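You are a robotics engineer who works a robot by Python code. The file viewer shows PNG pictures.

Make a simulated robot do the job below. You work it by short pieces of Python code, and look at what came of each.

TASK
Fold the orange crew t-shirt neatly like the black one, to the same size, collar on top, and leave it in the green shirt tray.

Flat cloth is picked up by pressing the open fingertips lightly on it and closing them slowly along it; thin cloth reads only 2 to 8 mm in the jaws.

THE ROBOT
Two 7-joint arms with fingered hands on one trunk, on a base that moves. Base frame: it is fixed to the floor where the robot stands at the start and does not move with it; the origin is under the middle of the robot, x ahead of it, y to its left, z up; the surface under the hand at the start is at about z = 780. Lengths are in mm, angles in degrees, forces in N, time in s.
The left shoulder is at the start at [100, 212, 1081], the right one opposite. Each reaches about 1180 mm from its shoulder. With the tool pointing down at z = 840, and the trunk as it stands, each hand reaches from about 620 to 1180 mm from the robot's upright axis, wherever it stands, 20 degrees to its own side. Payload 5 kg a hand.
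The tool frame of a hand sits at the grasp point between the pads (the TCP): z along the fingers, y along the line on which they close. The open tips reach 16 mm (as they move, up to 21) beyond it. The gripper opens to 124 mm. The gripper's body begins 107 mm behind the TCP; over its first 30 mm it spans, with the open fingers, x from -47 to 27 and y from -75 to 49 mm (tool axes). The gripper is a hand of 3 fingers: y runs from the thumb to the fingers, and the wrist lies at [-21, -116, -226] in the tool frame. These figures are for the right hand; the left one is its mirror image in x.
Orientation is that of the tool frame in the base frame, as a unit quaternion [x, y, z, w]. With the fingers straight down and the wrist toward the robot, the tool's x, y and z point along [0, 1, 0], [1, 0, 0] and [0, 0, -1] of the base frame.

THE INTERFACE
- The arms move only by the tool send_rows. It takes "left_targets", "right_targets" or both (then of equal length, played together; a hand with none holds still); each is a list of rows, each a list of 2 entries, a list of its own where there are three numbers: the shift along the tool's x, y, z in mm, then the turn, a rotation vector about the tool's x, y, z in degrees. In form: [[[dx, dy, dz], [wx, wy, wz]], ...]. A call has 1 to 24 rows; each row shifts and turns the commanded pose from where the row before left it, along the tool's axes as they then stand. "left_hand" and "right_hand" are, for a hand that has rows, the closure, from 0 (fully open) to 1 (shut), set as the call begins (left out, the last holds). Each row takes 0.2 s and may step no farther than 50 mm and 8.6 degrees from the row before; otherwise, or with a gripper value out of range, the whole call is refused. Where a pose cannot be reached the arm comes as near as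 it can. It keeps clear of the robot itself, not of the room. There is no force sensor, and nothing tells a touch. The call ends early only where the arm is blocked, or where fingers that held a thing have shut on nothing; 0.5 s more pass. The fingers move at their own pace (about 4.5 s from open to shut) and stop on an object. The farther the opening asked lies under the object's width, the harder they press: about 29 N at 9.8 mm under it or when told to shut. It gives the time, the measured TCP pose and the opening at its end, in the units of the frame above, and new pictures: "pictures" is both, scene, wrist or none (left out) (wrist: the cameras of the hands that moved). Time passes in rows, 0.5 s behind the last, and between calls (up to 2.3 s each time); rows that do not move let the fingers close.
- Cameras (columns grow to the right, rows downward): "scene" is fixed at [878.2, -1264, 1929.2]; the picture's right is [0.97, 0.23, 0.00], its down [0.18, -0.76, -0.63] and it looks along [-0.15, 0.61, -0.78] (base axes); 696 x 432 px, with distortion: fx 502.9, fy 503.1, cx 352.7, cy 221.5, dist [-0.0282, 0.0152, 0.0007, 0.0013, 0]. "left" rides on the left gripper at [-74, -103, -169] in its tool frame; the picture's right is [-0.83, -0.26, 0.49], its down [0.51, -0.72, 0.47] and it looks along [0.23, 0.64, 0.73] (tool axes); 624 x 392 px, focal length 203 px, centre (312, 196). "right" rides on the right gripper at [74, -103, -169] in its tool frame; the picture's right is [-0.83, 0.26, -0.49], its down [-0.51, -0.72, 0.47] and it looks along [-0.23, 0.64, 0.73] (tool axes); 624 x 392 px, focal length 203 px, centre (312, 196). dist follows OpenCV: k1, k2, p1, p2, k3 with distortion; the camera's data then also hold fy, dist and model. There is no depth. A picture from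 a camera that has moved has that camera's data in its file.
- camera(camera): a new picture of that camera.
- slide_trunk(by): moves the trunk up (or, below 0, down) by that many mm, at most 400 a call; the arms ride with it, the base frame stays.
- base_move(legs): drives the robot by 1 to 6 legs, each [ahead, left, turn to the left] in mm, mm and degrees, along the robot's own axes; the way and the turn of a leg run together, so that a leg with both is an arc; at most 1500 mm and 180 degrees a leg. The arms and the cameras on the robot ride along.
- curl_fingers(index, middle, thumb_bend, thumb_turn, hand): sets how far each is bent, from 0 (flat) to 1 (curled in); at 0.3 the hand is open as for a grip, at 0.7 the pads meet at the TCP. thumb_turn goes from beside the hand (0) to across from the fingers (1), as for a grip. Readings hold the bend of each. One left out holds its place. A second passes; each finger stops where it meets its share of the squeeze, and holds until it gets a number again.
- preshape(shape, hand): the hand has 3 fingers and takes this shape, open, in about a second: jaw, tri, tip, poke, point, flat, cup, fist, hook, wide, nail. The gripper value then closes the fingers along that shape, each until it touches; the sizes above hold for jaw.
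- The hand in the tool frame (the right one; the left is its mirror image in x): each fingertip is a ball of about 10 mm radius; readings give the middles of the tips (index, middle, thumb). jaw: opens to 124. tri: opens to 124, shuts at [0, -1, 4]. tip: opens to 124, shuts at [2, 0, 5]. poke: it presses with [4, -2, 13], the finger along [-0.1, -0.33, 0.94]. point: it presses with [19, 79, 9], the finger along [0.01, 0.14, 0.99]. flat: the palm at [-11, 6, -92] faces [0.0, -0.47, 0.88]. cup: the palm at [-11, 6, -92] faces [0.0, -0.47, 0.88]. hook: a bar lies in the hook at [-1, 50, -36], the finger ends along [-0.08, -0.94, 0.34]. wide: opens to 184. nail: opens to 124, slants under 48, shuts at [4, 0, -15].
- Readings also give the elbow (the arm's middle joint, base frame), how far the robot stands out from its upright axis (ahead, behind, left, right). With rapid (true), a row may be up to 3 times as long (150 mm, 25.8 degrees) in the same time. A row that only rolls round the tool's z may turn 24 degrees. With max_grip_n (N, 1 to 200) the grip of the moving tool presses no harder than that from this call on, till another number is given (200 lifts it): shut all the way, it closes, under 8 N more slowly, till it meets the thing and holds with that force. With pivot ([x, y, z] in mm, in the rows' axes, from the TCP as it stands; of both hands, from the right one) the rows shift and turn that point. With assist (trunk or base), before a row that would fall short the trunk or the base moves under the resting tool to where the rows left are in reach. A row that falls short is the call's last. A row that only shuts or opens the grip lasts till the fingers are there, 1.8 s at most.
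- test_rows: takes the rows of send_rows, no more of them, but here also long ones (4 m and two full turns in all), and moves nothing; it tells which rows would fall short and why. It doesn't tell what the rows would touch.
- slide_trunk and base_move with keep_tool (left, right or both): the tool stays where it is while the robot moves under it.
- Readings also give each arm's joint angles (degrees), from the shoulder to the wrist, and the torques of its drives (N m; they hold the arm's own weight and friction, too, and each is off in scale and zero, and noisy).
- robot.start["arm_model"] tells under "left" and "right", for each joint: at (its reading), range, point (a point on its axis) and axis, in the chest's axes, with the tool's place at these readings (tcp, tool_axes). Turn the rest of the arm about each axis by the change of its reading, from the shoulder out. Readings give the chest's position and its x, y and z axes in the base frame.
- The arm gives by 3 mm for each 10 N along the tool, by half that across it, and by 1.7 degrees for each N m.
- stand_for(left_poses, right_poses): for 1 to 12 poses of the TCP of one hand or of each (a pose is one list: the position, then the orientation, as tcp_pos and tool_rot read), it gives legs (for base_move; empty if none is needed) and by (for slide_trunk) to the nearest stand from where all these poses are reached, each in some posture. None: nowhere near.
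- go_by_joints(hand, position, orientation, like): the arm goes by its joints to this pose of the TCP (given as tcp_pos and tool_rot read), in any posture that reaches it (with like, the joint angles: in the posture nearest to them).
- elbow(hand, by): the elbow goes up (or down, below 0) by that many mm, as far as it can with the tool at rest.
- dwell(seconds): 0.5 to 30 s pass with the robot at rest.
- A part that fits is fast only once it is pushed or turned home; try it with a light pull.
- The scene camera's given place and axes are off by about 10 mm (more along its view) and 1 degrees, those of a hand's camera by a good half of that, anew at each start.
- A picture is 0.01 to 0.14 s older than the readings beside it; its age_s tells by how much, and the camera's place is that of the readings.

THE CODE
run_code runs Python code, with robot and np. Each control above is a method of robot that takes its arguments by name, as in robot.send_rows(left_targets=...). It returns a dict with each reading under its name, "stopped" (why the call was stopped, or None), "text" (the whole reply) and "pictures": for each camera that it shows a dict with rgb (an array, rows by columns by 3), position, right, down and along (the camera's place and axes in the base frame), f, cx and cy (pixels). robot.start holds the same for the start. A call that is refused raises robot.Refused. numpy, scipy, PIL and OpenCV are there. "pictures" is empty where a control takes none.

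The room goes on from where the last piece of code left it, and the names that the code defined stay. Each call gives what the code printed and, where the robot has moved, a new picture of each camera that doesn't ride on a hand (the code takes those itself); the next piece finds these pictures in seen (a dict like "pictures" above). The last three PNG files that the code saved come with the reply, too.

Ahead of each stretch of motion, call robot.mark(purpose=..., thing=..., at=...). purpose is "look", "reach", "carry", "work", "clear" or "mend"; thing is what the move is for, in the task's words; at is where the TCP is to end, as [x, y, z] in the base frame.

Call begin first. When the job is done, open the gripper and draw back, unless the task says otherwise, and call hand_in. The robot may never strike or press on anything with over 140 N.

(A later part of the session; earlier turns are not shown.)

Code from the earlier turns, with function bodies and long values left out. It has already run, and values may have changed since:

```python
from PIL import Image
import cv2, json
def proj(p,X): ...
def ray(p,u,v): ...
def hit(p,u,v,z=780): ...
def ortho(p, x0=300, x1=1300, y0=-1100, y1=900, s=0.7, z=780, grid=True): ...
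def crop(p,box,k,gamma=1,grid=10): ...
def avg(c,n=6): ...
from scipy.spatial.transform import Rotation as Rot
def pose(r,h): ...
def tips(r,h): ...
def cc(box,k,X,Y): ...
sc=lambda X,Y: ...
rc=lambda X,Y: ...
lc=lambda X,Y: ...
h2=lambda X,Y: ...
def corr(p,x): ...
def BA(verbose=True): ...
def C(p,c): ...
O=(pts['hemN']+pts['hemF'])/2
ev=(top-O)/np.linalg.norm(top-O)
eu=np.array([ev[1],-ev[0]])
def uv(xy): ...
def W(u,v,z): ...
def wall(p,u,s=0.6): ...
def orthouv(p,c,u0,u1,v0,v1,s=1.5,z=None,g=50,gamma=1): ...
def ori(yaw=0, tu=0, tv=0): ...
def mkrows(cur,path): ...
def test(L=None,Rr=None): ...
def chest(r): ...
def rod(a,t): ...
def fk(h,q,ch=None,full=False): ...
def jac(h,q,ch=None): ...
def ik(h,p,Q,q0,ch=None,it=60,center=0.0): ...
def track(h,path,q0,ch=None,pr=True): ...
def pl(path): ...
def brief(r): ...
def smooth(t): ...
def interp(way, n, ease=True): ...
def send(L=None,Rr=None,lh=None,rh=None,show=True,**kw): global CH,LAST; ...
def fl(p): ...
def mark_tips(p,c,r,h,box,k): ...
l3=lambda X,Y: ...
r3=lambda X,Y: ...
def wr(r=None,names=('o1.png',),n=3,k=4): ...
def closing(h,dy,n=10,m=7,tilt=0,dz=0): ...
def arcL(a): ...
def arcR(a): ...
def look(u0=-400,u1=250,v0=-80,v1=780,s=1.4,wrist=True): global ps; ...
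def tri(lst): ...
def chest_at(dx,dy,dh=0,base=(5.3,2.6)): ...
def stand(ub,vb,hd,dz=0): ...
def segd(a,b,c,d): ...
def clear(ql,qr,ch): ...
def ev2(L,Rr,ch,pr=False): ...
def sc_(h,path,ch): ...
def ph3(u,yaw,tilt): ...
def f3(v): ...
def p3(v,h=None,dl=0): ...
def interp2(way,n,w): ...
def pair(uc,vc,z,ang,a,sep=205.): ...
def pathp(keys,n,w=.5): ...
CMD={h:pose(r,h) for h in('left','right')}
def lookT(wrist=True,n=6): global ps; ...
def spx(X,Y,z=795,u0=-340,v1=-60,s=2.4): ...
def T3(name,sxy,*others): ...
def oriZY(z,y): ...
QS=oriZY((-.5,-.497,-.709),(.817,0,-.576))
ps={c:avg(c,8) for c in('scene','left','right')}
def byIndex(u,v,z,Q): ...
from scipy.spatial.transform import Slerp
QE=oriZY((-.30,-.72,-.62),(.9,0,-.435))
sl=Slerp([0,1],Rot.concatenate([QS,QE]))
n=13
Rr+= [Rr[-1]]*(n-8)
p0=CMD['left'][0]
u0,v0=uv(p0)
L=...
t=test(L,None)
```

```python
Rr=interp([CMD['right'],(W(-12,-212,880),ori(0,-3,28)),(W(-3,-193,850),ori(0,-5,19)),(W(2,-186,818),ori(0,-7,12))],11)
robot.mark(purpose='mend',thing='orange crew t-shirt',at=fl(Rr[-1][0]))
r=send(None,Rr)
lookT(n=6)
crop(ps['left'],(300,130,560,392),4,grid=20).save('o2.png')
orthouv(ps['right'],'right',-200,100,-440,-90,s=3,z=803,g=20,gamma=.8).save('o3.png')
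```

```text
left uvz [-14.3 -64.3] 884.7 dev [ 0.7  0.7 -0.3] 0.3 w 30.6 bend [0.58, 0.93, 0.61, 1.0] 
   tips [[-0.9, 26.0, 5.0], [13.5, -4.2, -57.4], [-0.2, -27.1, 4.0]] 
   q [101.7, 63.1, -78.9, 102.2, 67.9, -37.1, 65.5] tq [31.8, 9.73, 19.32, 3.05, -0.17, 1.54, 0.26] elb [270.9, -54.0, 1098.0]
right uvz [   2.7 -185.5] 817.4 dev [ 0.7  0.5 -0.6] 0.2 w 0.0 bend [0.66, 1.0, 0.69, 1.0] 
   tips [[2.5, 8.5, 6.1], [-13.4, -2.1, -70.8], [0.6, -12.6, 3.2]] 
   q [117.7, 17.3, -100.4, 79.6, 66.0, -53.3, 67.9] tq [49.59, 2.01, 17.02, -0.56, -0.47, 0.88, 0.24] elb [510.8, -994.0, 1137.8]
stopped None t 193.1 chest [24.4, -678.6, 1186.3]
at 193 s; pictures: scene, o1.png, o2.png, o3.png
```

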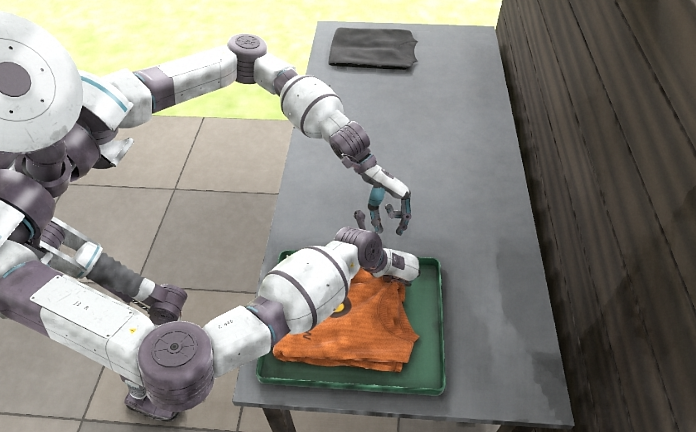

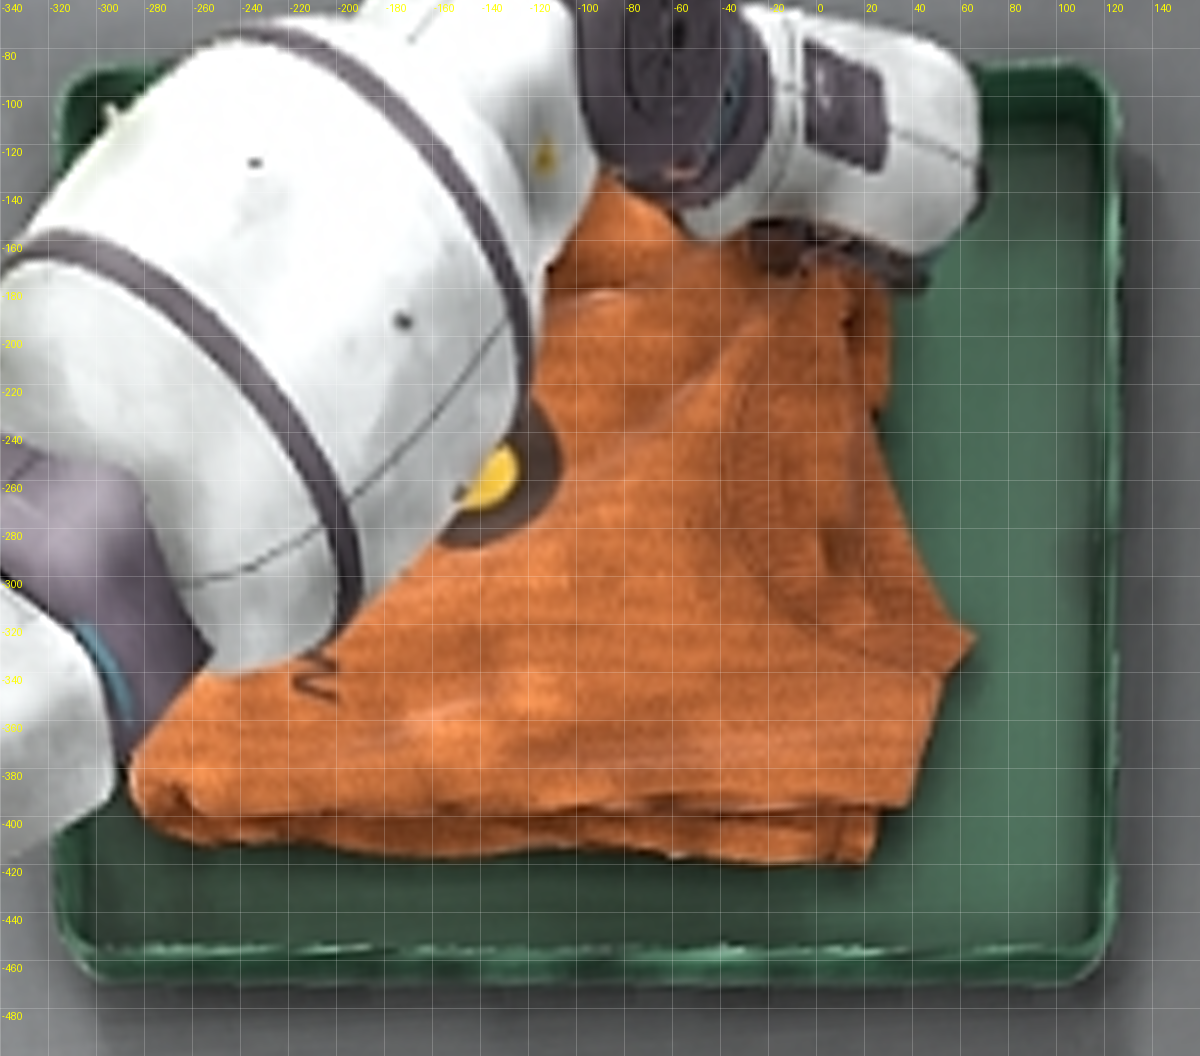

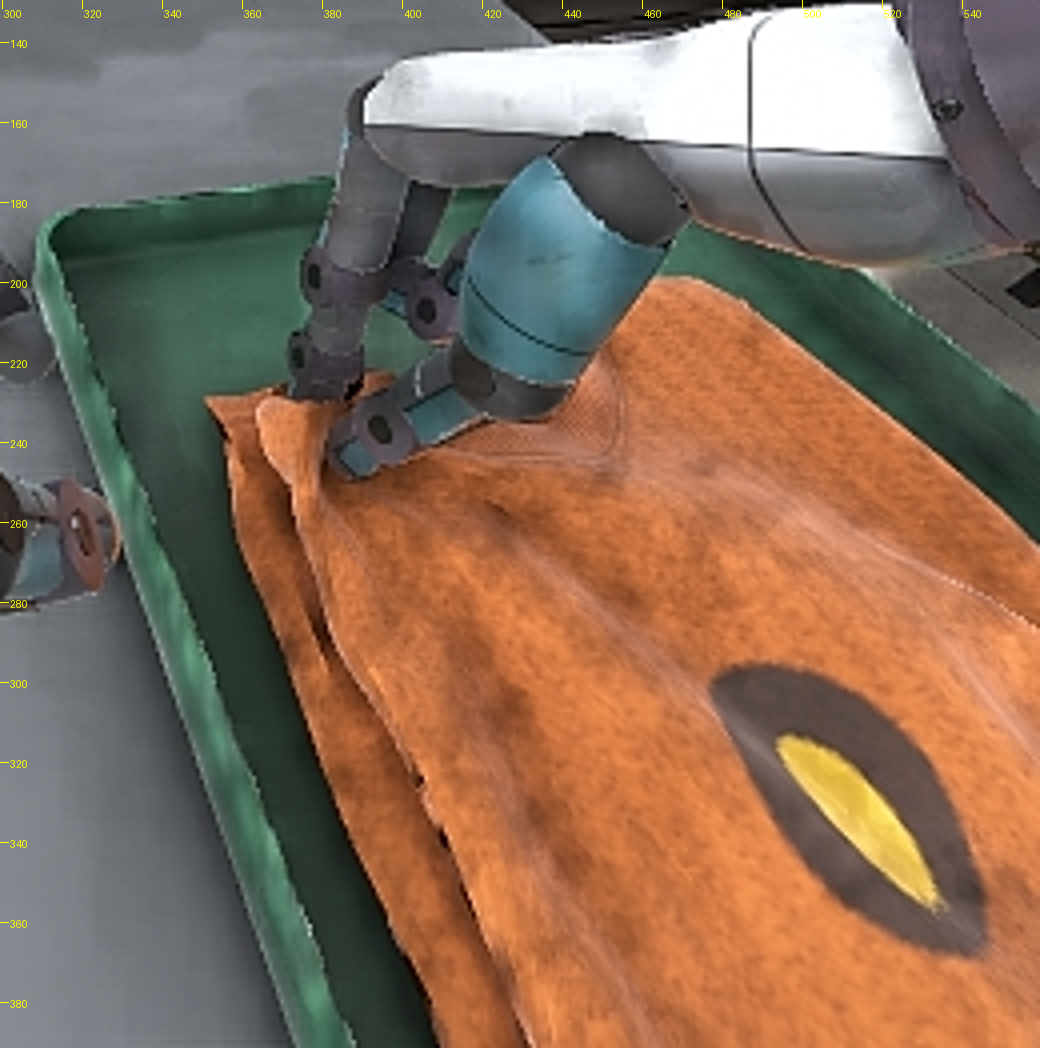

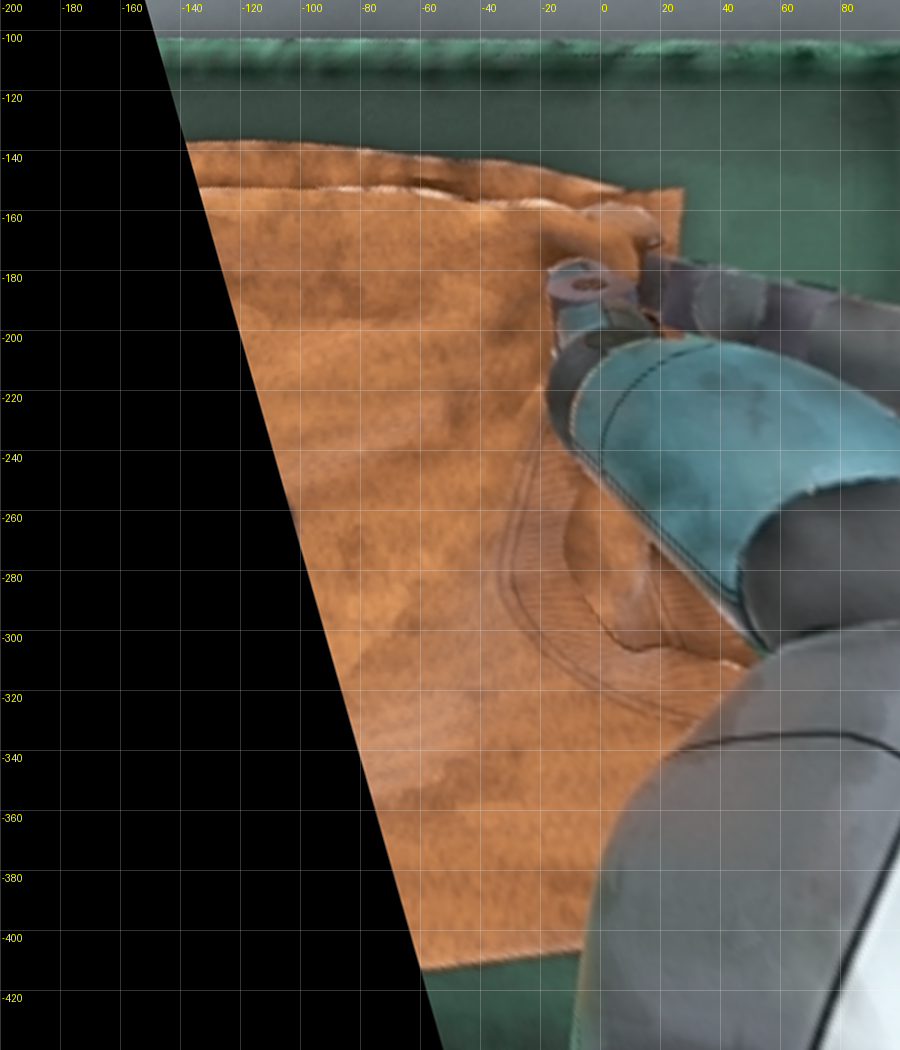

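```python
Q_=ori(0,-7,12)
Rr=[(W(2+22*min(1,i/9),-186,818-4*min(1,i/9)),Q_) for i in range(1,10)]
Rr+=interp([Rr[-1],(W(32,-188,840),Q_),(W(25,-215,885),ori(0,-4,10)),(W(-20,-300,930),ori(0,0,5))],9)
robot.mark(purpose='clear',thing='orange crew t-shirt',at=fl(Rr[-1][0]))
r=send(None,Rr,rh=.55)
lookT(n=6)
```

```text
left uvz [-14.2 -64.1] 884.5 dev [ 0.8  0.9 -0.5] 0.3 w 30.6 bend [0.58, 0.93, 0.61, 1.0] 
   tips [[-0.9, 26.0, 5.0], [13.5, -4.2, -57.4], [-0.2, -27.1, 4.0]] 
   q [101.4, 63.0, -79.1, 102.0, 67.7, -36.8, 65.5] tq [32.99, 9.0, 19.36, 3.67, -0.27, 1.32, 0.3] elb [271.1, -54.0, 1099.9]
right uvz [ -18.7 -299.5] 928.7 dev [ 1.3  0.5 -1.3] 0.3 w 56.9 bend [0.51, 0.93, 0.51, 1.0] 
   tips [[-0.2, 37.2, 5.2], [-12.3, -4.6, -56.4], [0.2, -39.3, 3.5]] 
   q [126.8, 29.9, -100.9, 94.2, 61.9, -59.2, 68.3] tq [46.91, 1.83, 18.25, -2.65, -0.66, 0.67, 0.24] elb [476.0, -1093.1, 1213.3]
stopped None t 197.3 chest [23.8, -678.5, 1189.2]
at 197 s; pictures: scene, o1.png, o2.png, o3.png
```

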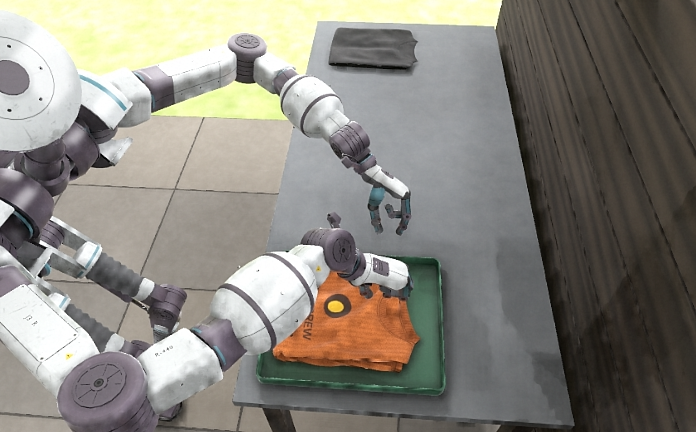

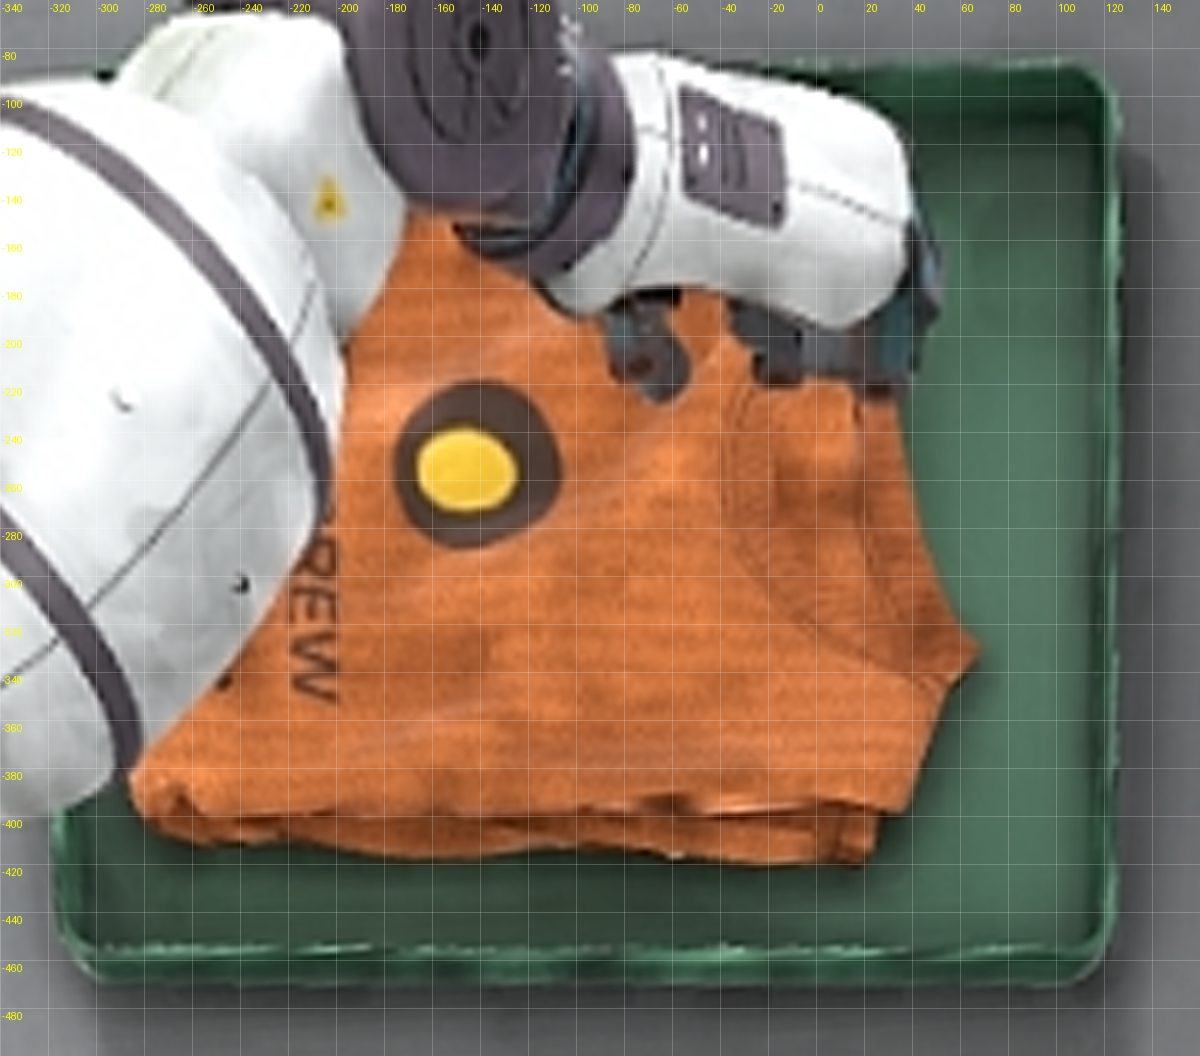

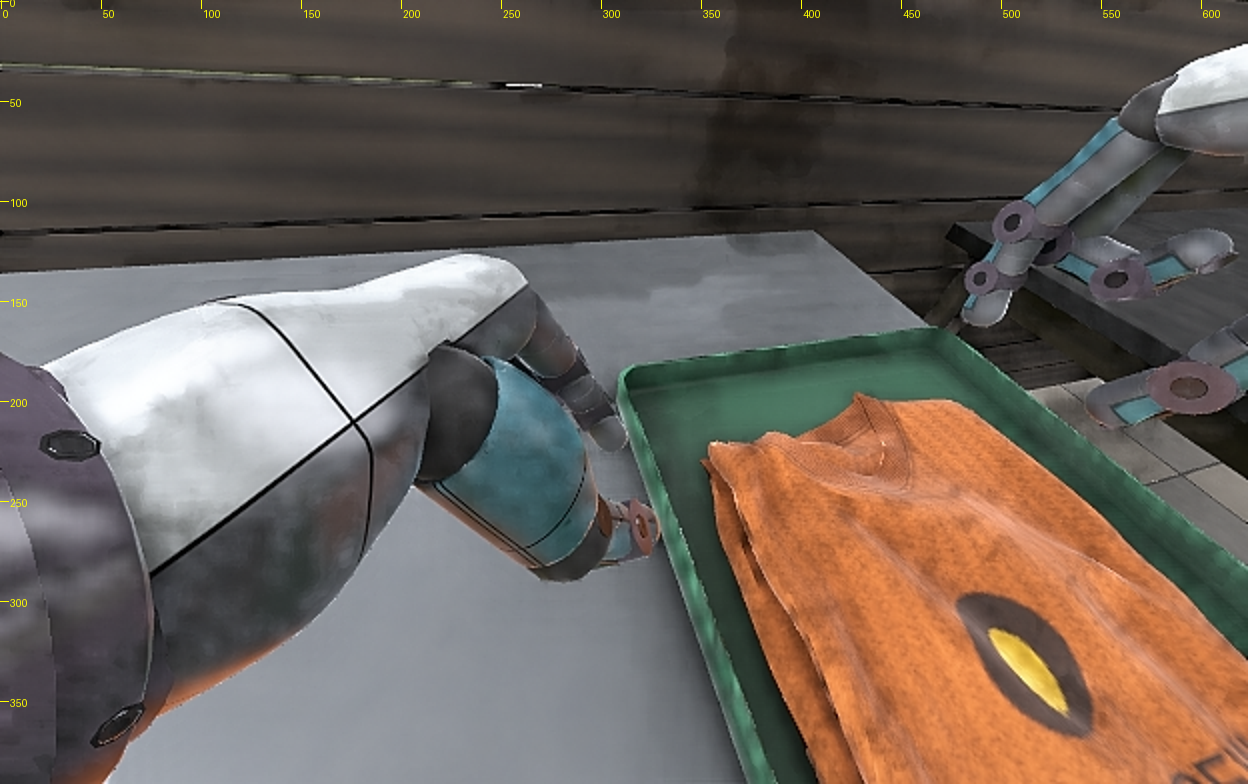

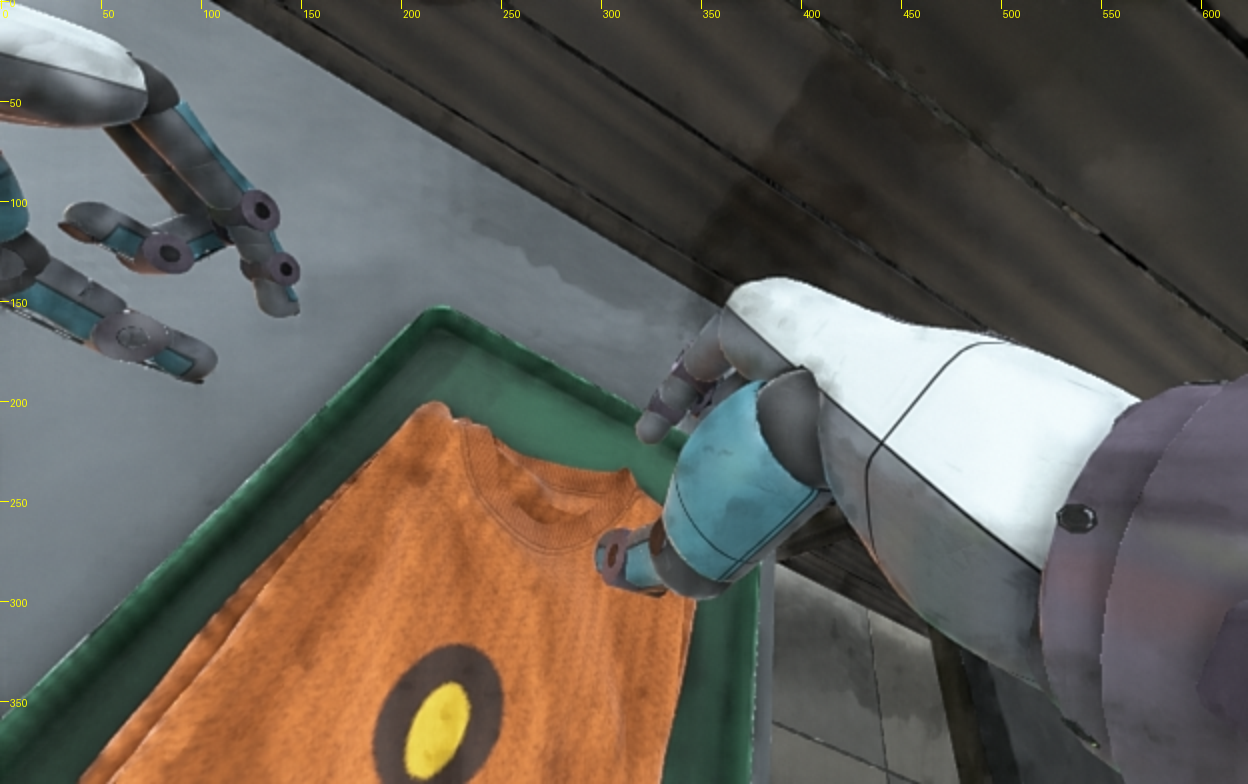

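```python
ps={c:avg(c,10) for c in('scene','left','right')}
crop(ps['left'],(340,185,480,290),8,grid=10).save('o2.png')
crop(ps['right'],(180,185,330,295),8,grid=10).save('o3.png')
ims=[]
for c in('left','right'):
    ims.append(np.array(orthouv(ps[c],c,-220,100,-440,-110,s=2.0,z=818,g=20,gamma=.8)))
Image.fromarray(np.hstack(ims)).save('o1.png')
T3('logo',(467,470),('left',1030,668),('right',437,730))
T3('collar tip -v',(982,655),('left',857,392),('right',628,467))
T3('shoulder +v',None,('left',712,442),('right',432,402))
T3('front neck',None,('left',872,479),('right',540,523))
```

```text
logo [-143. -268.] 37 [array([ 0.2, -0.1]), array([-1.2, -1. ]), array([-0.3,  1.9])]
collar tip -v [  69. -332.] 16 [array([ 0.1, -0.6]), array([-0.5,  1.1]), array([ 1.4, -0.2])]
shoulder +v [  32. -159.] 35 [array([0.5, 1.4]), array([ 0.6, -1.4])]
front neck [ -17. -275.] 24 [array([-0.3, -0.6]), array([-0.2,  0.6])]
at 197 s; pictures: o2.png, o3.png, o1.png
```

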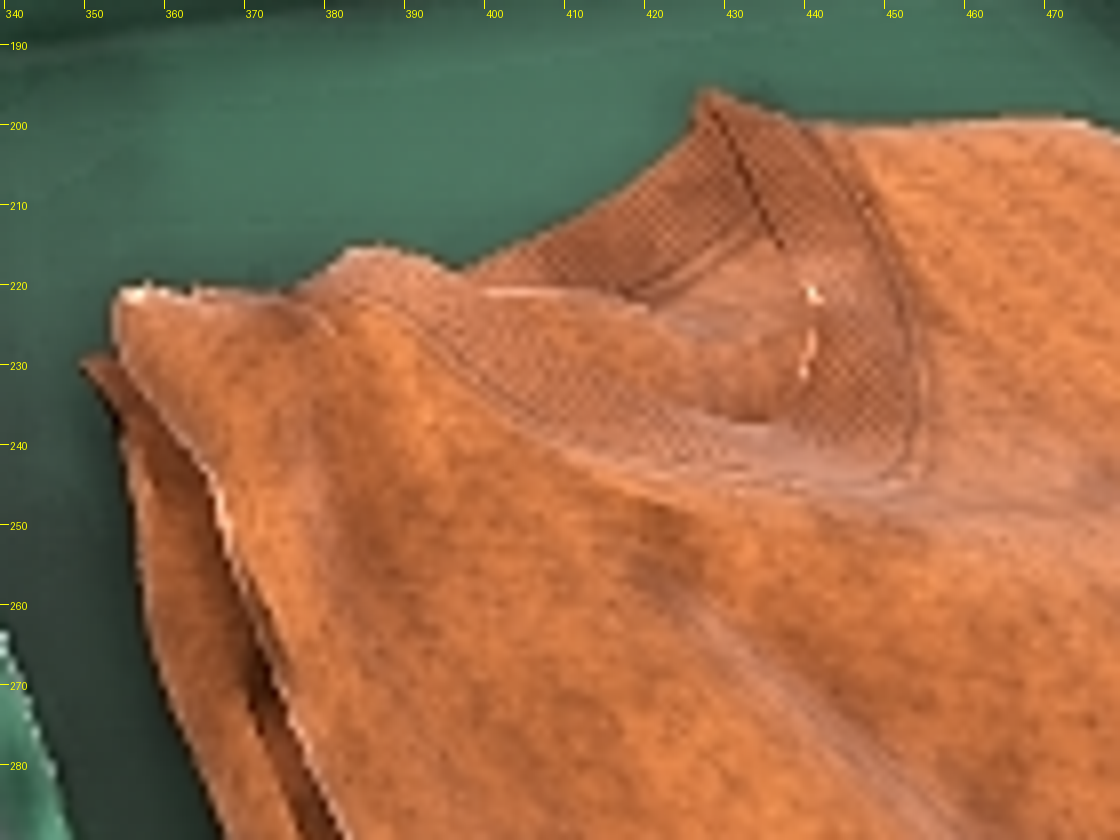

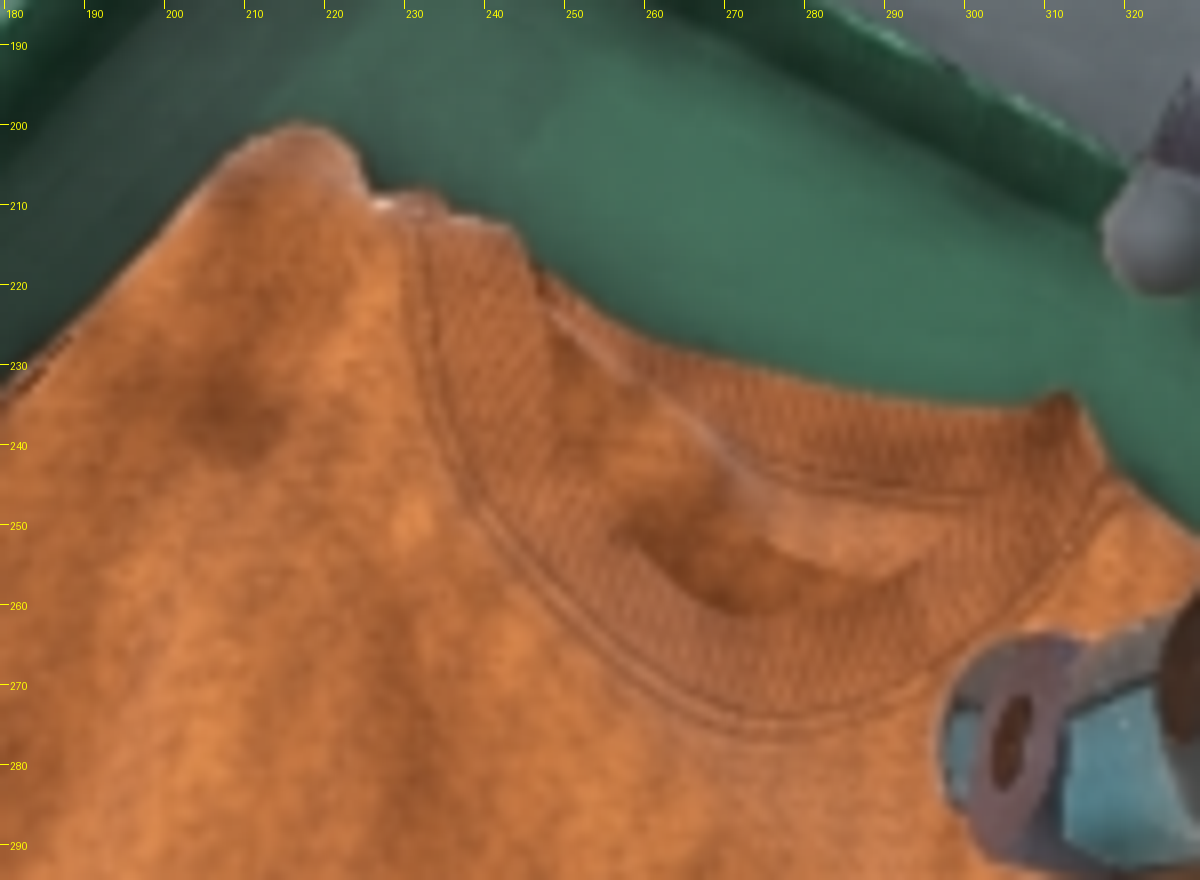

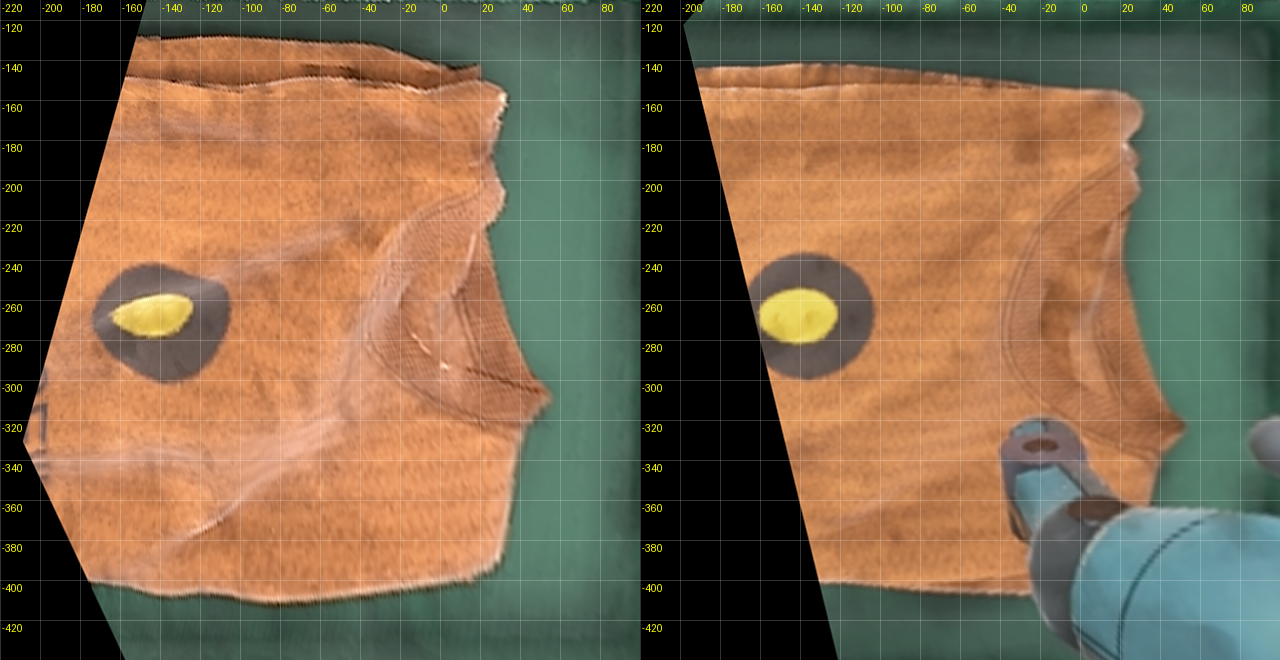

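```python
Rr=interp([CMD['right'],(W(-170,-430,965),ori(0,10,5)),(W(-370,-540,960),ori(0,25,5))],14)
t=test(None,Rr)
if 'short' not in t['text']:
    robot.mark(purpose='clear',thing='orange crew t-shirt',at=fl(Rr[-1][0]))
    r=send(None,Rr,rh=0.0)
    lookT(n=10)
    crop(ps['scene'],(370,255,440,325),14,grid=10).save('o2.png')
```

```text
right hand would fall short: row 11, 12, 13, 14 (row 11: joint 4 at its end (1 is at the shoulder); short by 7.0 mm and 1.0 degrees; the last pose is in reach with the trunk moved by 100.0 mm; with assist the robot looks for a place from which the rows are in reach)
right fingertips at the last pose, as now bent (base frame): [[534.0, -944.0, 971.0], [474.0, -971.0, 1008.0], [465.0, -953.0, 941.0]]
at 197 s; pictures: scene
```

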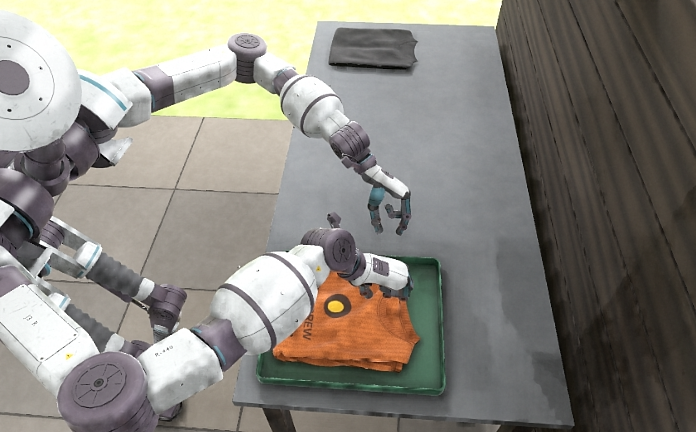

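```python
done=False
for (u_,v_,z_,tu_) in ((-350,-560,930,0),(-330,-580,930,5),(-300,-590,940,5)):
    Rr=interp([CMD['right'],(W(-160,-430,950),ori(0,tu_/2,5)),(W(u_,v_,z_),ori(0,tu_,5))],14)
    t=test(None,Rr)
    if 'short' not in t['text']:
        robot.mark(purpose='clear',thing='orange crew t-shirt',at=fl(Rr[-1][0]))
        r=send(None,Rr,rh=0.0); done=True
        lookT(n=10)
        crop(ps['scene'],(370,255,440,325),14,grid=10).save('o2.png')
        break
```

```text
every row is in reach
right fingertips at the last pose, as now bent (base frame): [[558.0, -960.0, 925.0], [520.0, -984.0, 986.0], [483.0, -972.0, 927.0]]
left uvz [-14.4 -64. ] 884.7 dev [ 0.6  1.  -0.3] 0.3 w 30.6 bend [0.58, 0.93, 0.61, 1.0] 
   tips [[-0.9, 26.0, 5.0], [13.5, -4.2, -57.4], [-0.2, -27.1, 4.0]] 
   q [102.2, 63.1, -79.7, 102.1, 67.9, -36.7, 65.7] tq [32.56, 8.63, 19.25, 3.42, -0.3, 1.34, 0.3] elb [271.0, -53.1, 1100.9]
right uvz [-349.6 -559.5] 929.8 dev [ 0.4  0.5 -0.2] 0.2 w 112.8 bend [0.32, 0.93, 0.34, 0.98] 
   tips [[0.5, 66.5, 3.9], [-12.3, -4.6, -56.4], [0.1, -71.7, 0.8]] 
   q [131.8, 84.6, -104.6, 138.7, 60.6, -58.7, 55.9] tq [19.08, -2.54, 14.47, -0.78, -0.44, 0.89, 0.22] elb [127.9, -1362.2, 1182.0]
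stopped None t 200.7 chest [24.4, -678.5, 1187.0]
at 209 s; pictures: scene, o1.png, o3.png, o2.png
```

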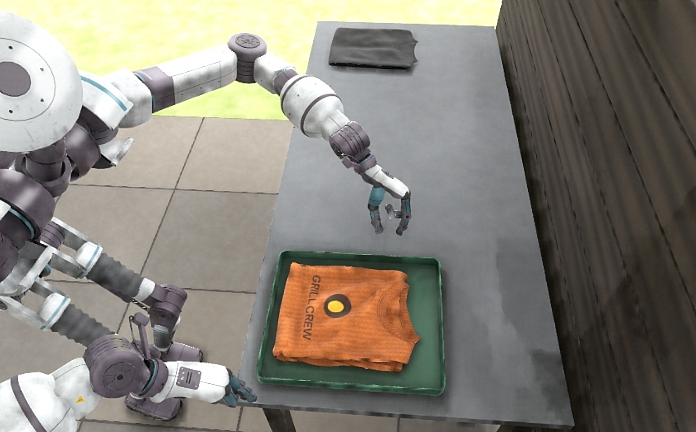

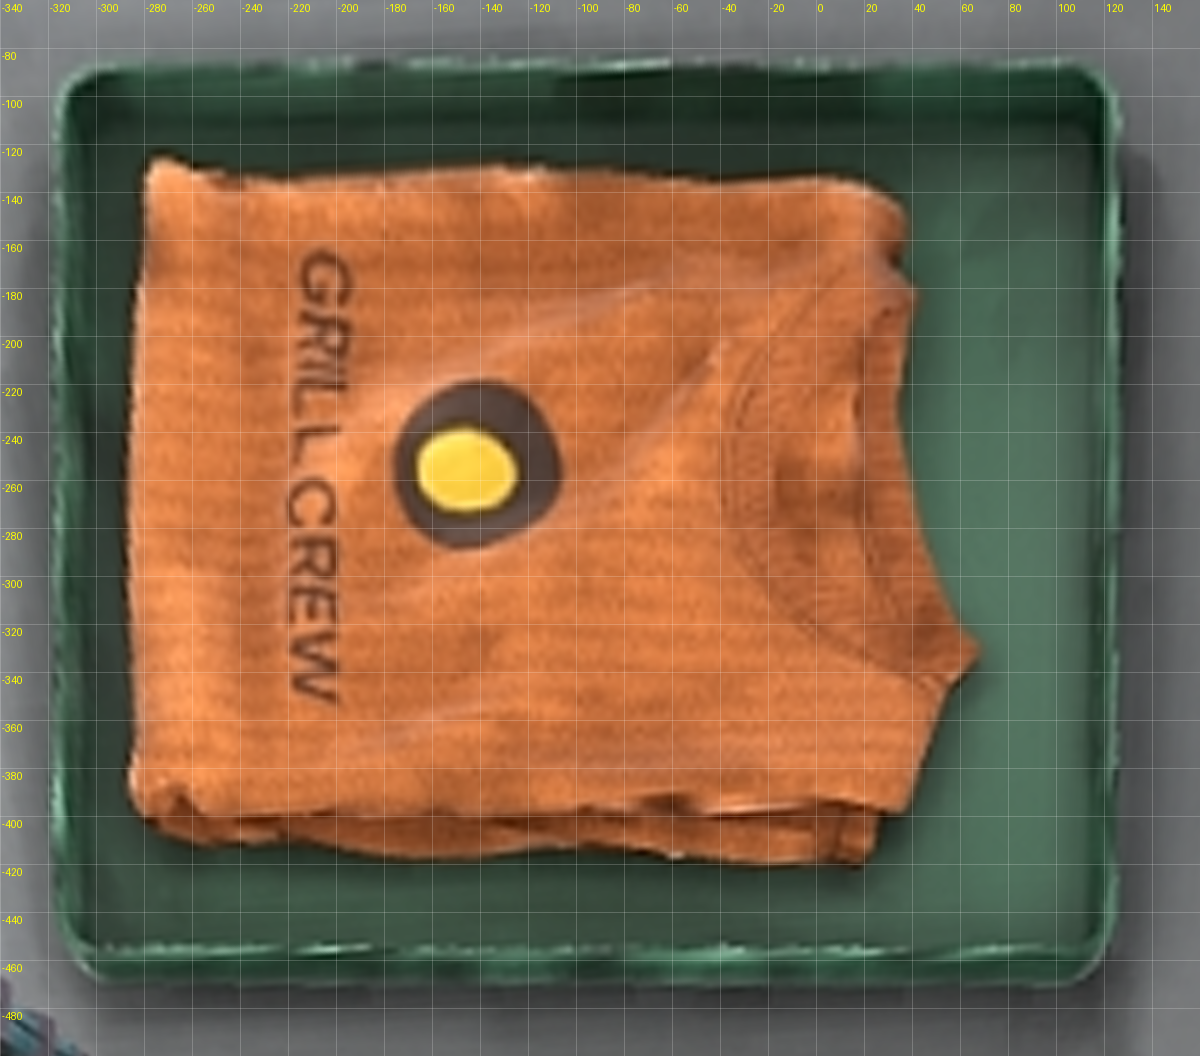

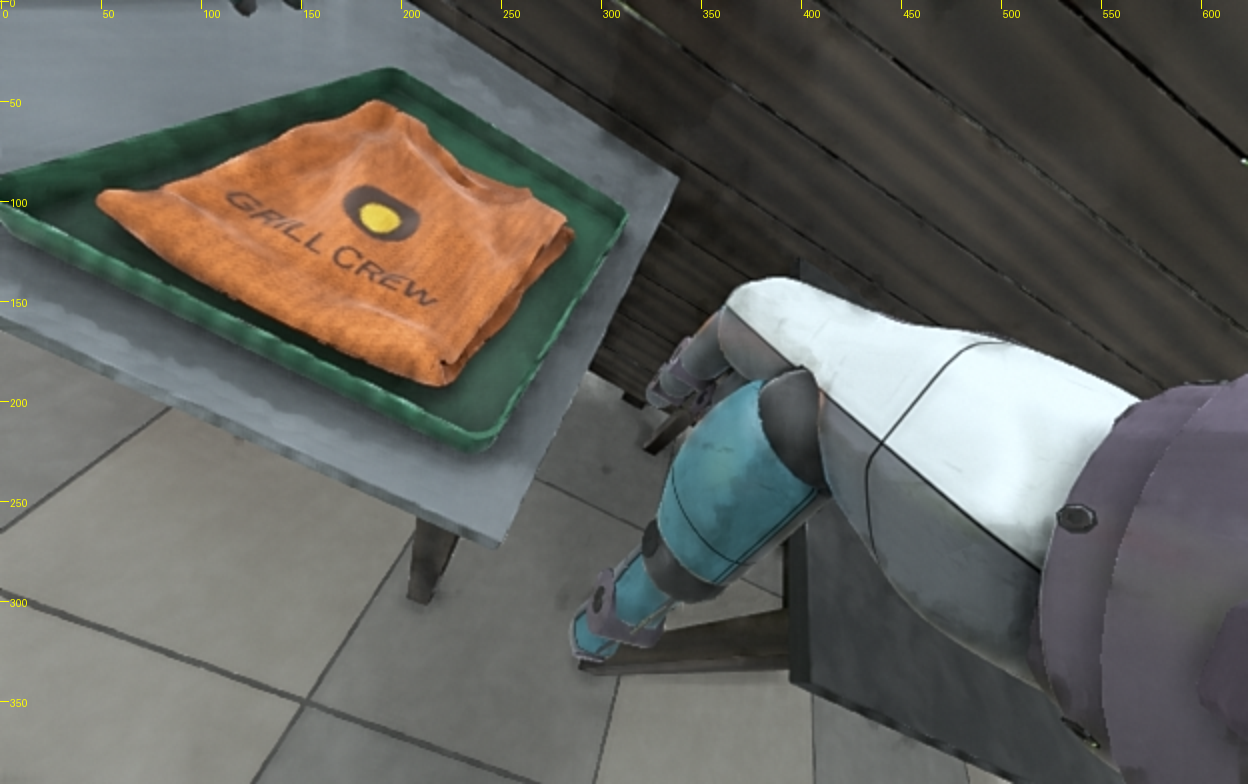

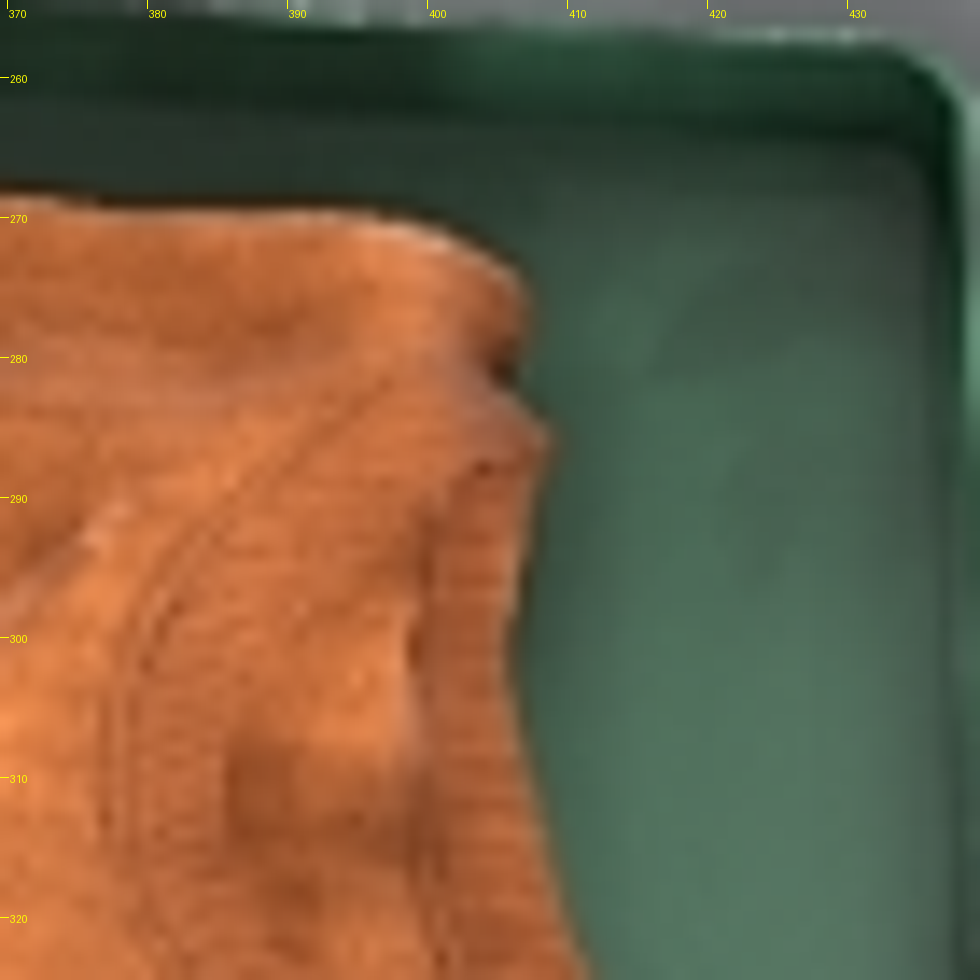

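```python
ps={c:avg(c,16) for c in('scene','left','right')}
def warp(c,z,u0=-300,u1=90,v0=-440,v1=-120,s=1):
    p=C(ps[c],c); us=u0+(np.arange(int((u1-u0)*s))+.5)/s; vs=v1-(np.arange(int((v1-v0)*s))+.5)/s; U,Vv=np.meshgrid(us,vs)
    X=np.stack([O[0]+U*eu[0]+Vv*ev[0],O[1]+U*eu[1]+Vv*ev[1],np.full_like(U,z)],-1)
    q=proj(p,X).astype(np.float32)-.5
    return cv2.remap(p['rgb'].astype(np.float32)[...,0]+p['rgb'].astype(np.float32)[...,1],q[...,0],q[...,1],cv2.INTER_CUBIC)
def hp(a): return cv2.GaussianBlur(a,(0,0),1.5)-cv2.GaussianBlur(a,(0,0),8)
def ncc(a,b,w=14):
    g=lambda x:cv2.GaussianBlur(x,(0,0),w); return g(a*b)/np.sqrt(g(a*a)*g(b*b)+1e-3)
zs=np.arange(785,845,1.5); outs=[]
for c1,c2 in(('scene','left'),('scene','right')):
    S=np.array([ncc(hp(warp(c1,z)),hp(warp(c2,z))) for z in zs]); H=zs[S.argmax(0)]-780; Qq=S.max(0)
    print(c1,c2)
    for v in range(-160,-420,-30):
        print(v,' '.join('%3d'%H[-120-v,u+300] if Qq[-120-v,u+300]>.45 else '  .' for u in range(-270,60,30)))
a=orthouv(ps['scene'],'scene',-340,160,-500,-60,s=1.3,z=805,g=20)
print([k for k in ('P0','S0') if k in globals()])
X=hit(C(ps['scene'],'scene'),373,48,800); print(uv(X))
ub_,vb_=uv(X)
b=orthouv(ps['scene'],'scene',int(ub_-250),int(ub_+250),int(vb_-220),int(vb_+220),s=1.3,z=798,g=20,gamma=.6)
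Image.fromarray(np.hstack([np.array(a)[:570,:648],np.array(b)[:570,:648]])).save('o1.png')
crop(ps['right'],(30,30,310,210),4,grid=20).save('o3.png')
```

```text
scene left
-160   .   .   .   .   .  44  21  38  39  41  36
-190   .   .   .   .   .   .   .   .   .   .   .
-220   .   .   .   .  44  45   .   .   .   .  29
-250   .   .   .  42  41  39  38   .  59   .  26
-280   .   .   .  35  35  35  36   .   .   .  26
-310   .   .   .   .  36  39  39   .   .  24   .
-340   .   .   .   .   .   .   .   .   .  23  21
-370   .   .   .   .   .   .   .   .   .   .  24
-400   .   .   .   .  38  38  41   .  38  36   .
scene right
-160  35  29  24  21  17  20  32  29  26  35  36
-190  21   .   .   .   .  27  20   .   .  39   .
-220  18   .   .   .   .  32   .   .   .   .   .
-250  18   .   .  39   .  29  29   .  47  29  54
-280  18   .   .   .   .  29  29   .   .   .   .
-310  18   .   .   .   .   .   .   .   .   .   .
-340  17   .   .   .   .   .   .   .   .   .   .
-370  18   .   .   .   .   .   .   .   .   .   .
-400   .   .  59  63   .  53  51   .  50   .   .
['P0', 'S0']
[-103.87634263  946.81847883]
at 236 s; pictures: o1.png, o3.png
```

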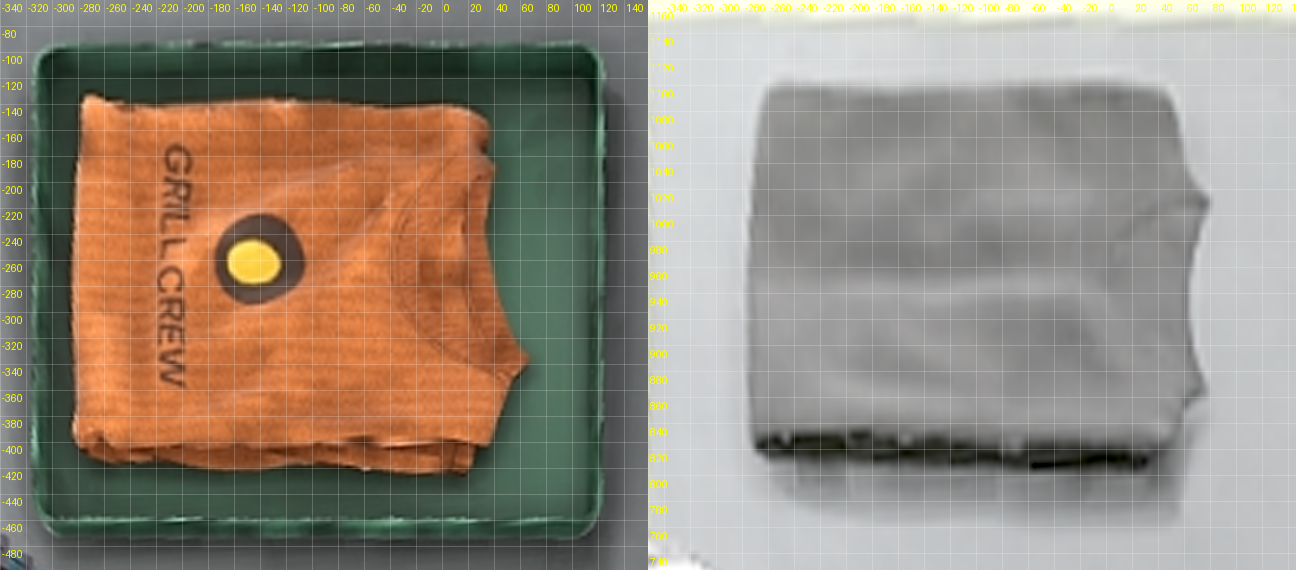

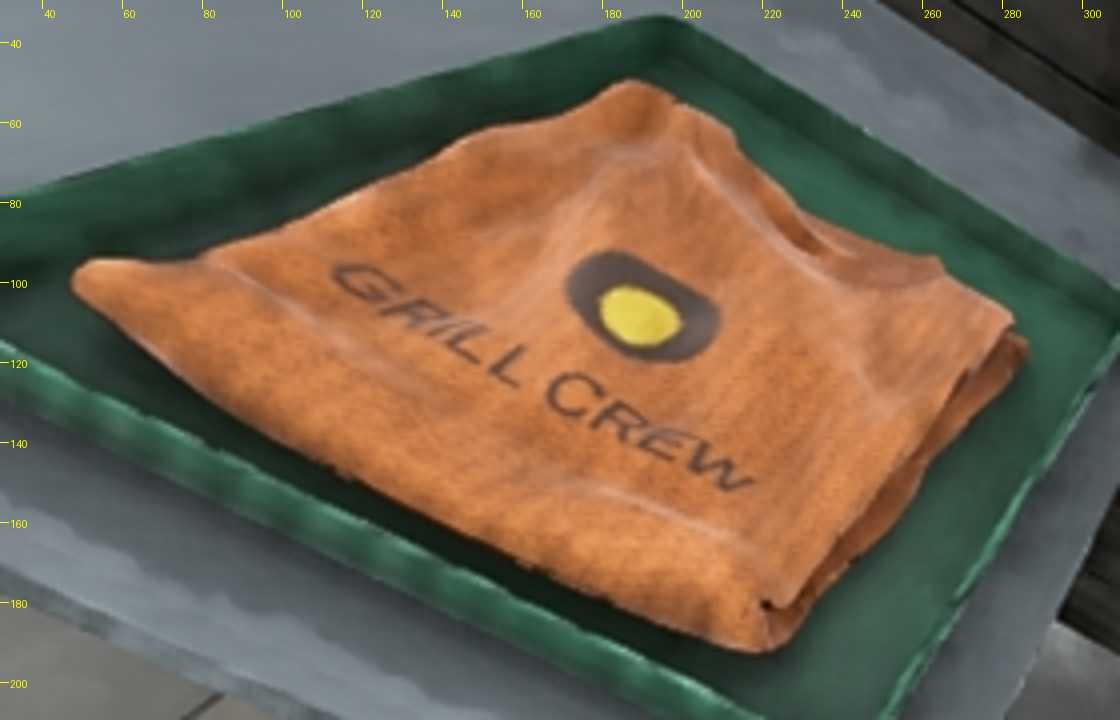

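```python
pC=dict(ps)
QC=oriZY((-.5,-.3,-.81),(.85,0,-.525))
L=interp([CMD['left'],(W(22,-125,885),oriZY((-.3,-.43,-.85),(.94,0,-.33))),byIndex(52,-183,838,QC)],9)
t=test(L,None)
if 'short' not in t['text']:
    robot.mark(purpose='mend',thing='orange crew t-shirt',at=fl(L[-1][0]))
    r=send(L,None)
    print([np.round(np.r_[uv(t),t[2]],1) for t in tips(r,'left')])
    ps={c:avg(c,8) for c in('scene','left')}
    crop(ps['left'],(270,170,410,310),7,grid=10).save('o2.png')
    crop(ps['scene'],(370,255,440,325),14,grid=10).save('o1.png')
    orthouv(ps['left'],'left',-60,100,-350,-130,s=4.5,z=805,g=10,gamma=.8).save('o3.png')
```

```text
every row is in reach
left fingertips at the last pose, as now bent (base frame): [[861.0, -531.0, 839.0], [859.0, -499.0, 901.0], [817.0, -537.0, 867.0]]
left uvz [  33.  -179.7] 856.6 dev [0.5 1.  0.1] 0.4 w 30.6 bend [0.58, 0.93, 0.61, 1.0] 
   tips [[-0.9, 26.0, 5.0], [13.5, -4.2, -57.4], [-0.2, -27.1, 4.0]] 
   q [112.1, 33.6, -83.6, 68.0, 88.7, -73.8, 51.4] tq [46.75, 3.13, 16.78, 2.88, 0.18, 0.58, 0.23] elb [450.0, -226.9, 1113.0]
right uvz [-349.1 -559.3] 929.9 dev [ 0.9  0.7 -0.1] 0.1 w 112.8 bend [0.32, 0.93, 0.34, 0.98] 
   tips [[0.5, 66.5, 3.9], [-12.3, -4.6, -56.4], [0.1, -71.7, 0.8]] 
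   q [131.7, 84.5, -104.7, 138.6, 60.6, -58.7, 55.9] tq [18.21, -2.11, 14.12, -0.87, -0.49, 1.02, 0.27] elb [129.0, -1361.9, 1182.0]
stopped None t 241.0 chest [24.4, -678.3, 1187.5]
[array([  52.7, -182.2,  839.1]), array([  56. , -149.2,  901.7]), array([   8. , -181.1,  867.7])]
at 250 s; pictures: scene, o2.png, o1.png, o3.png
```

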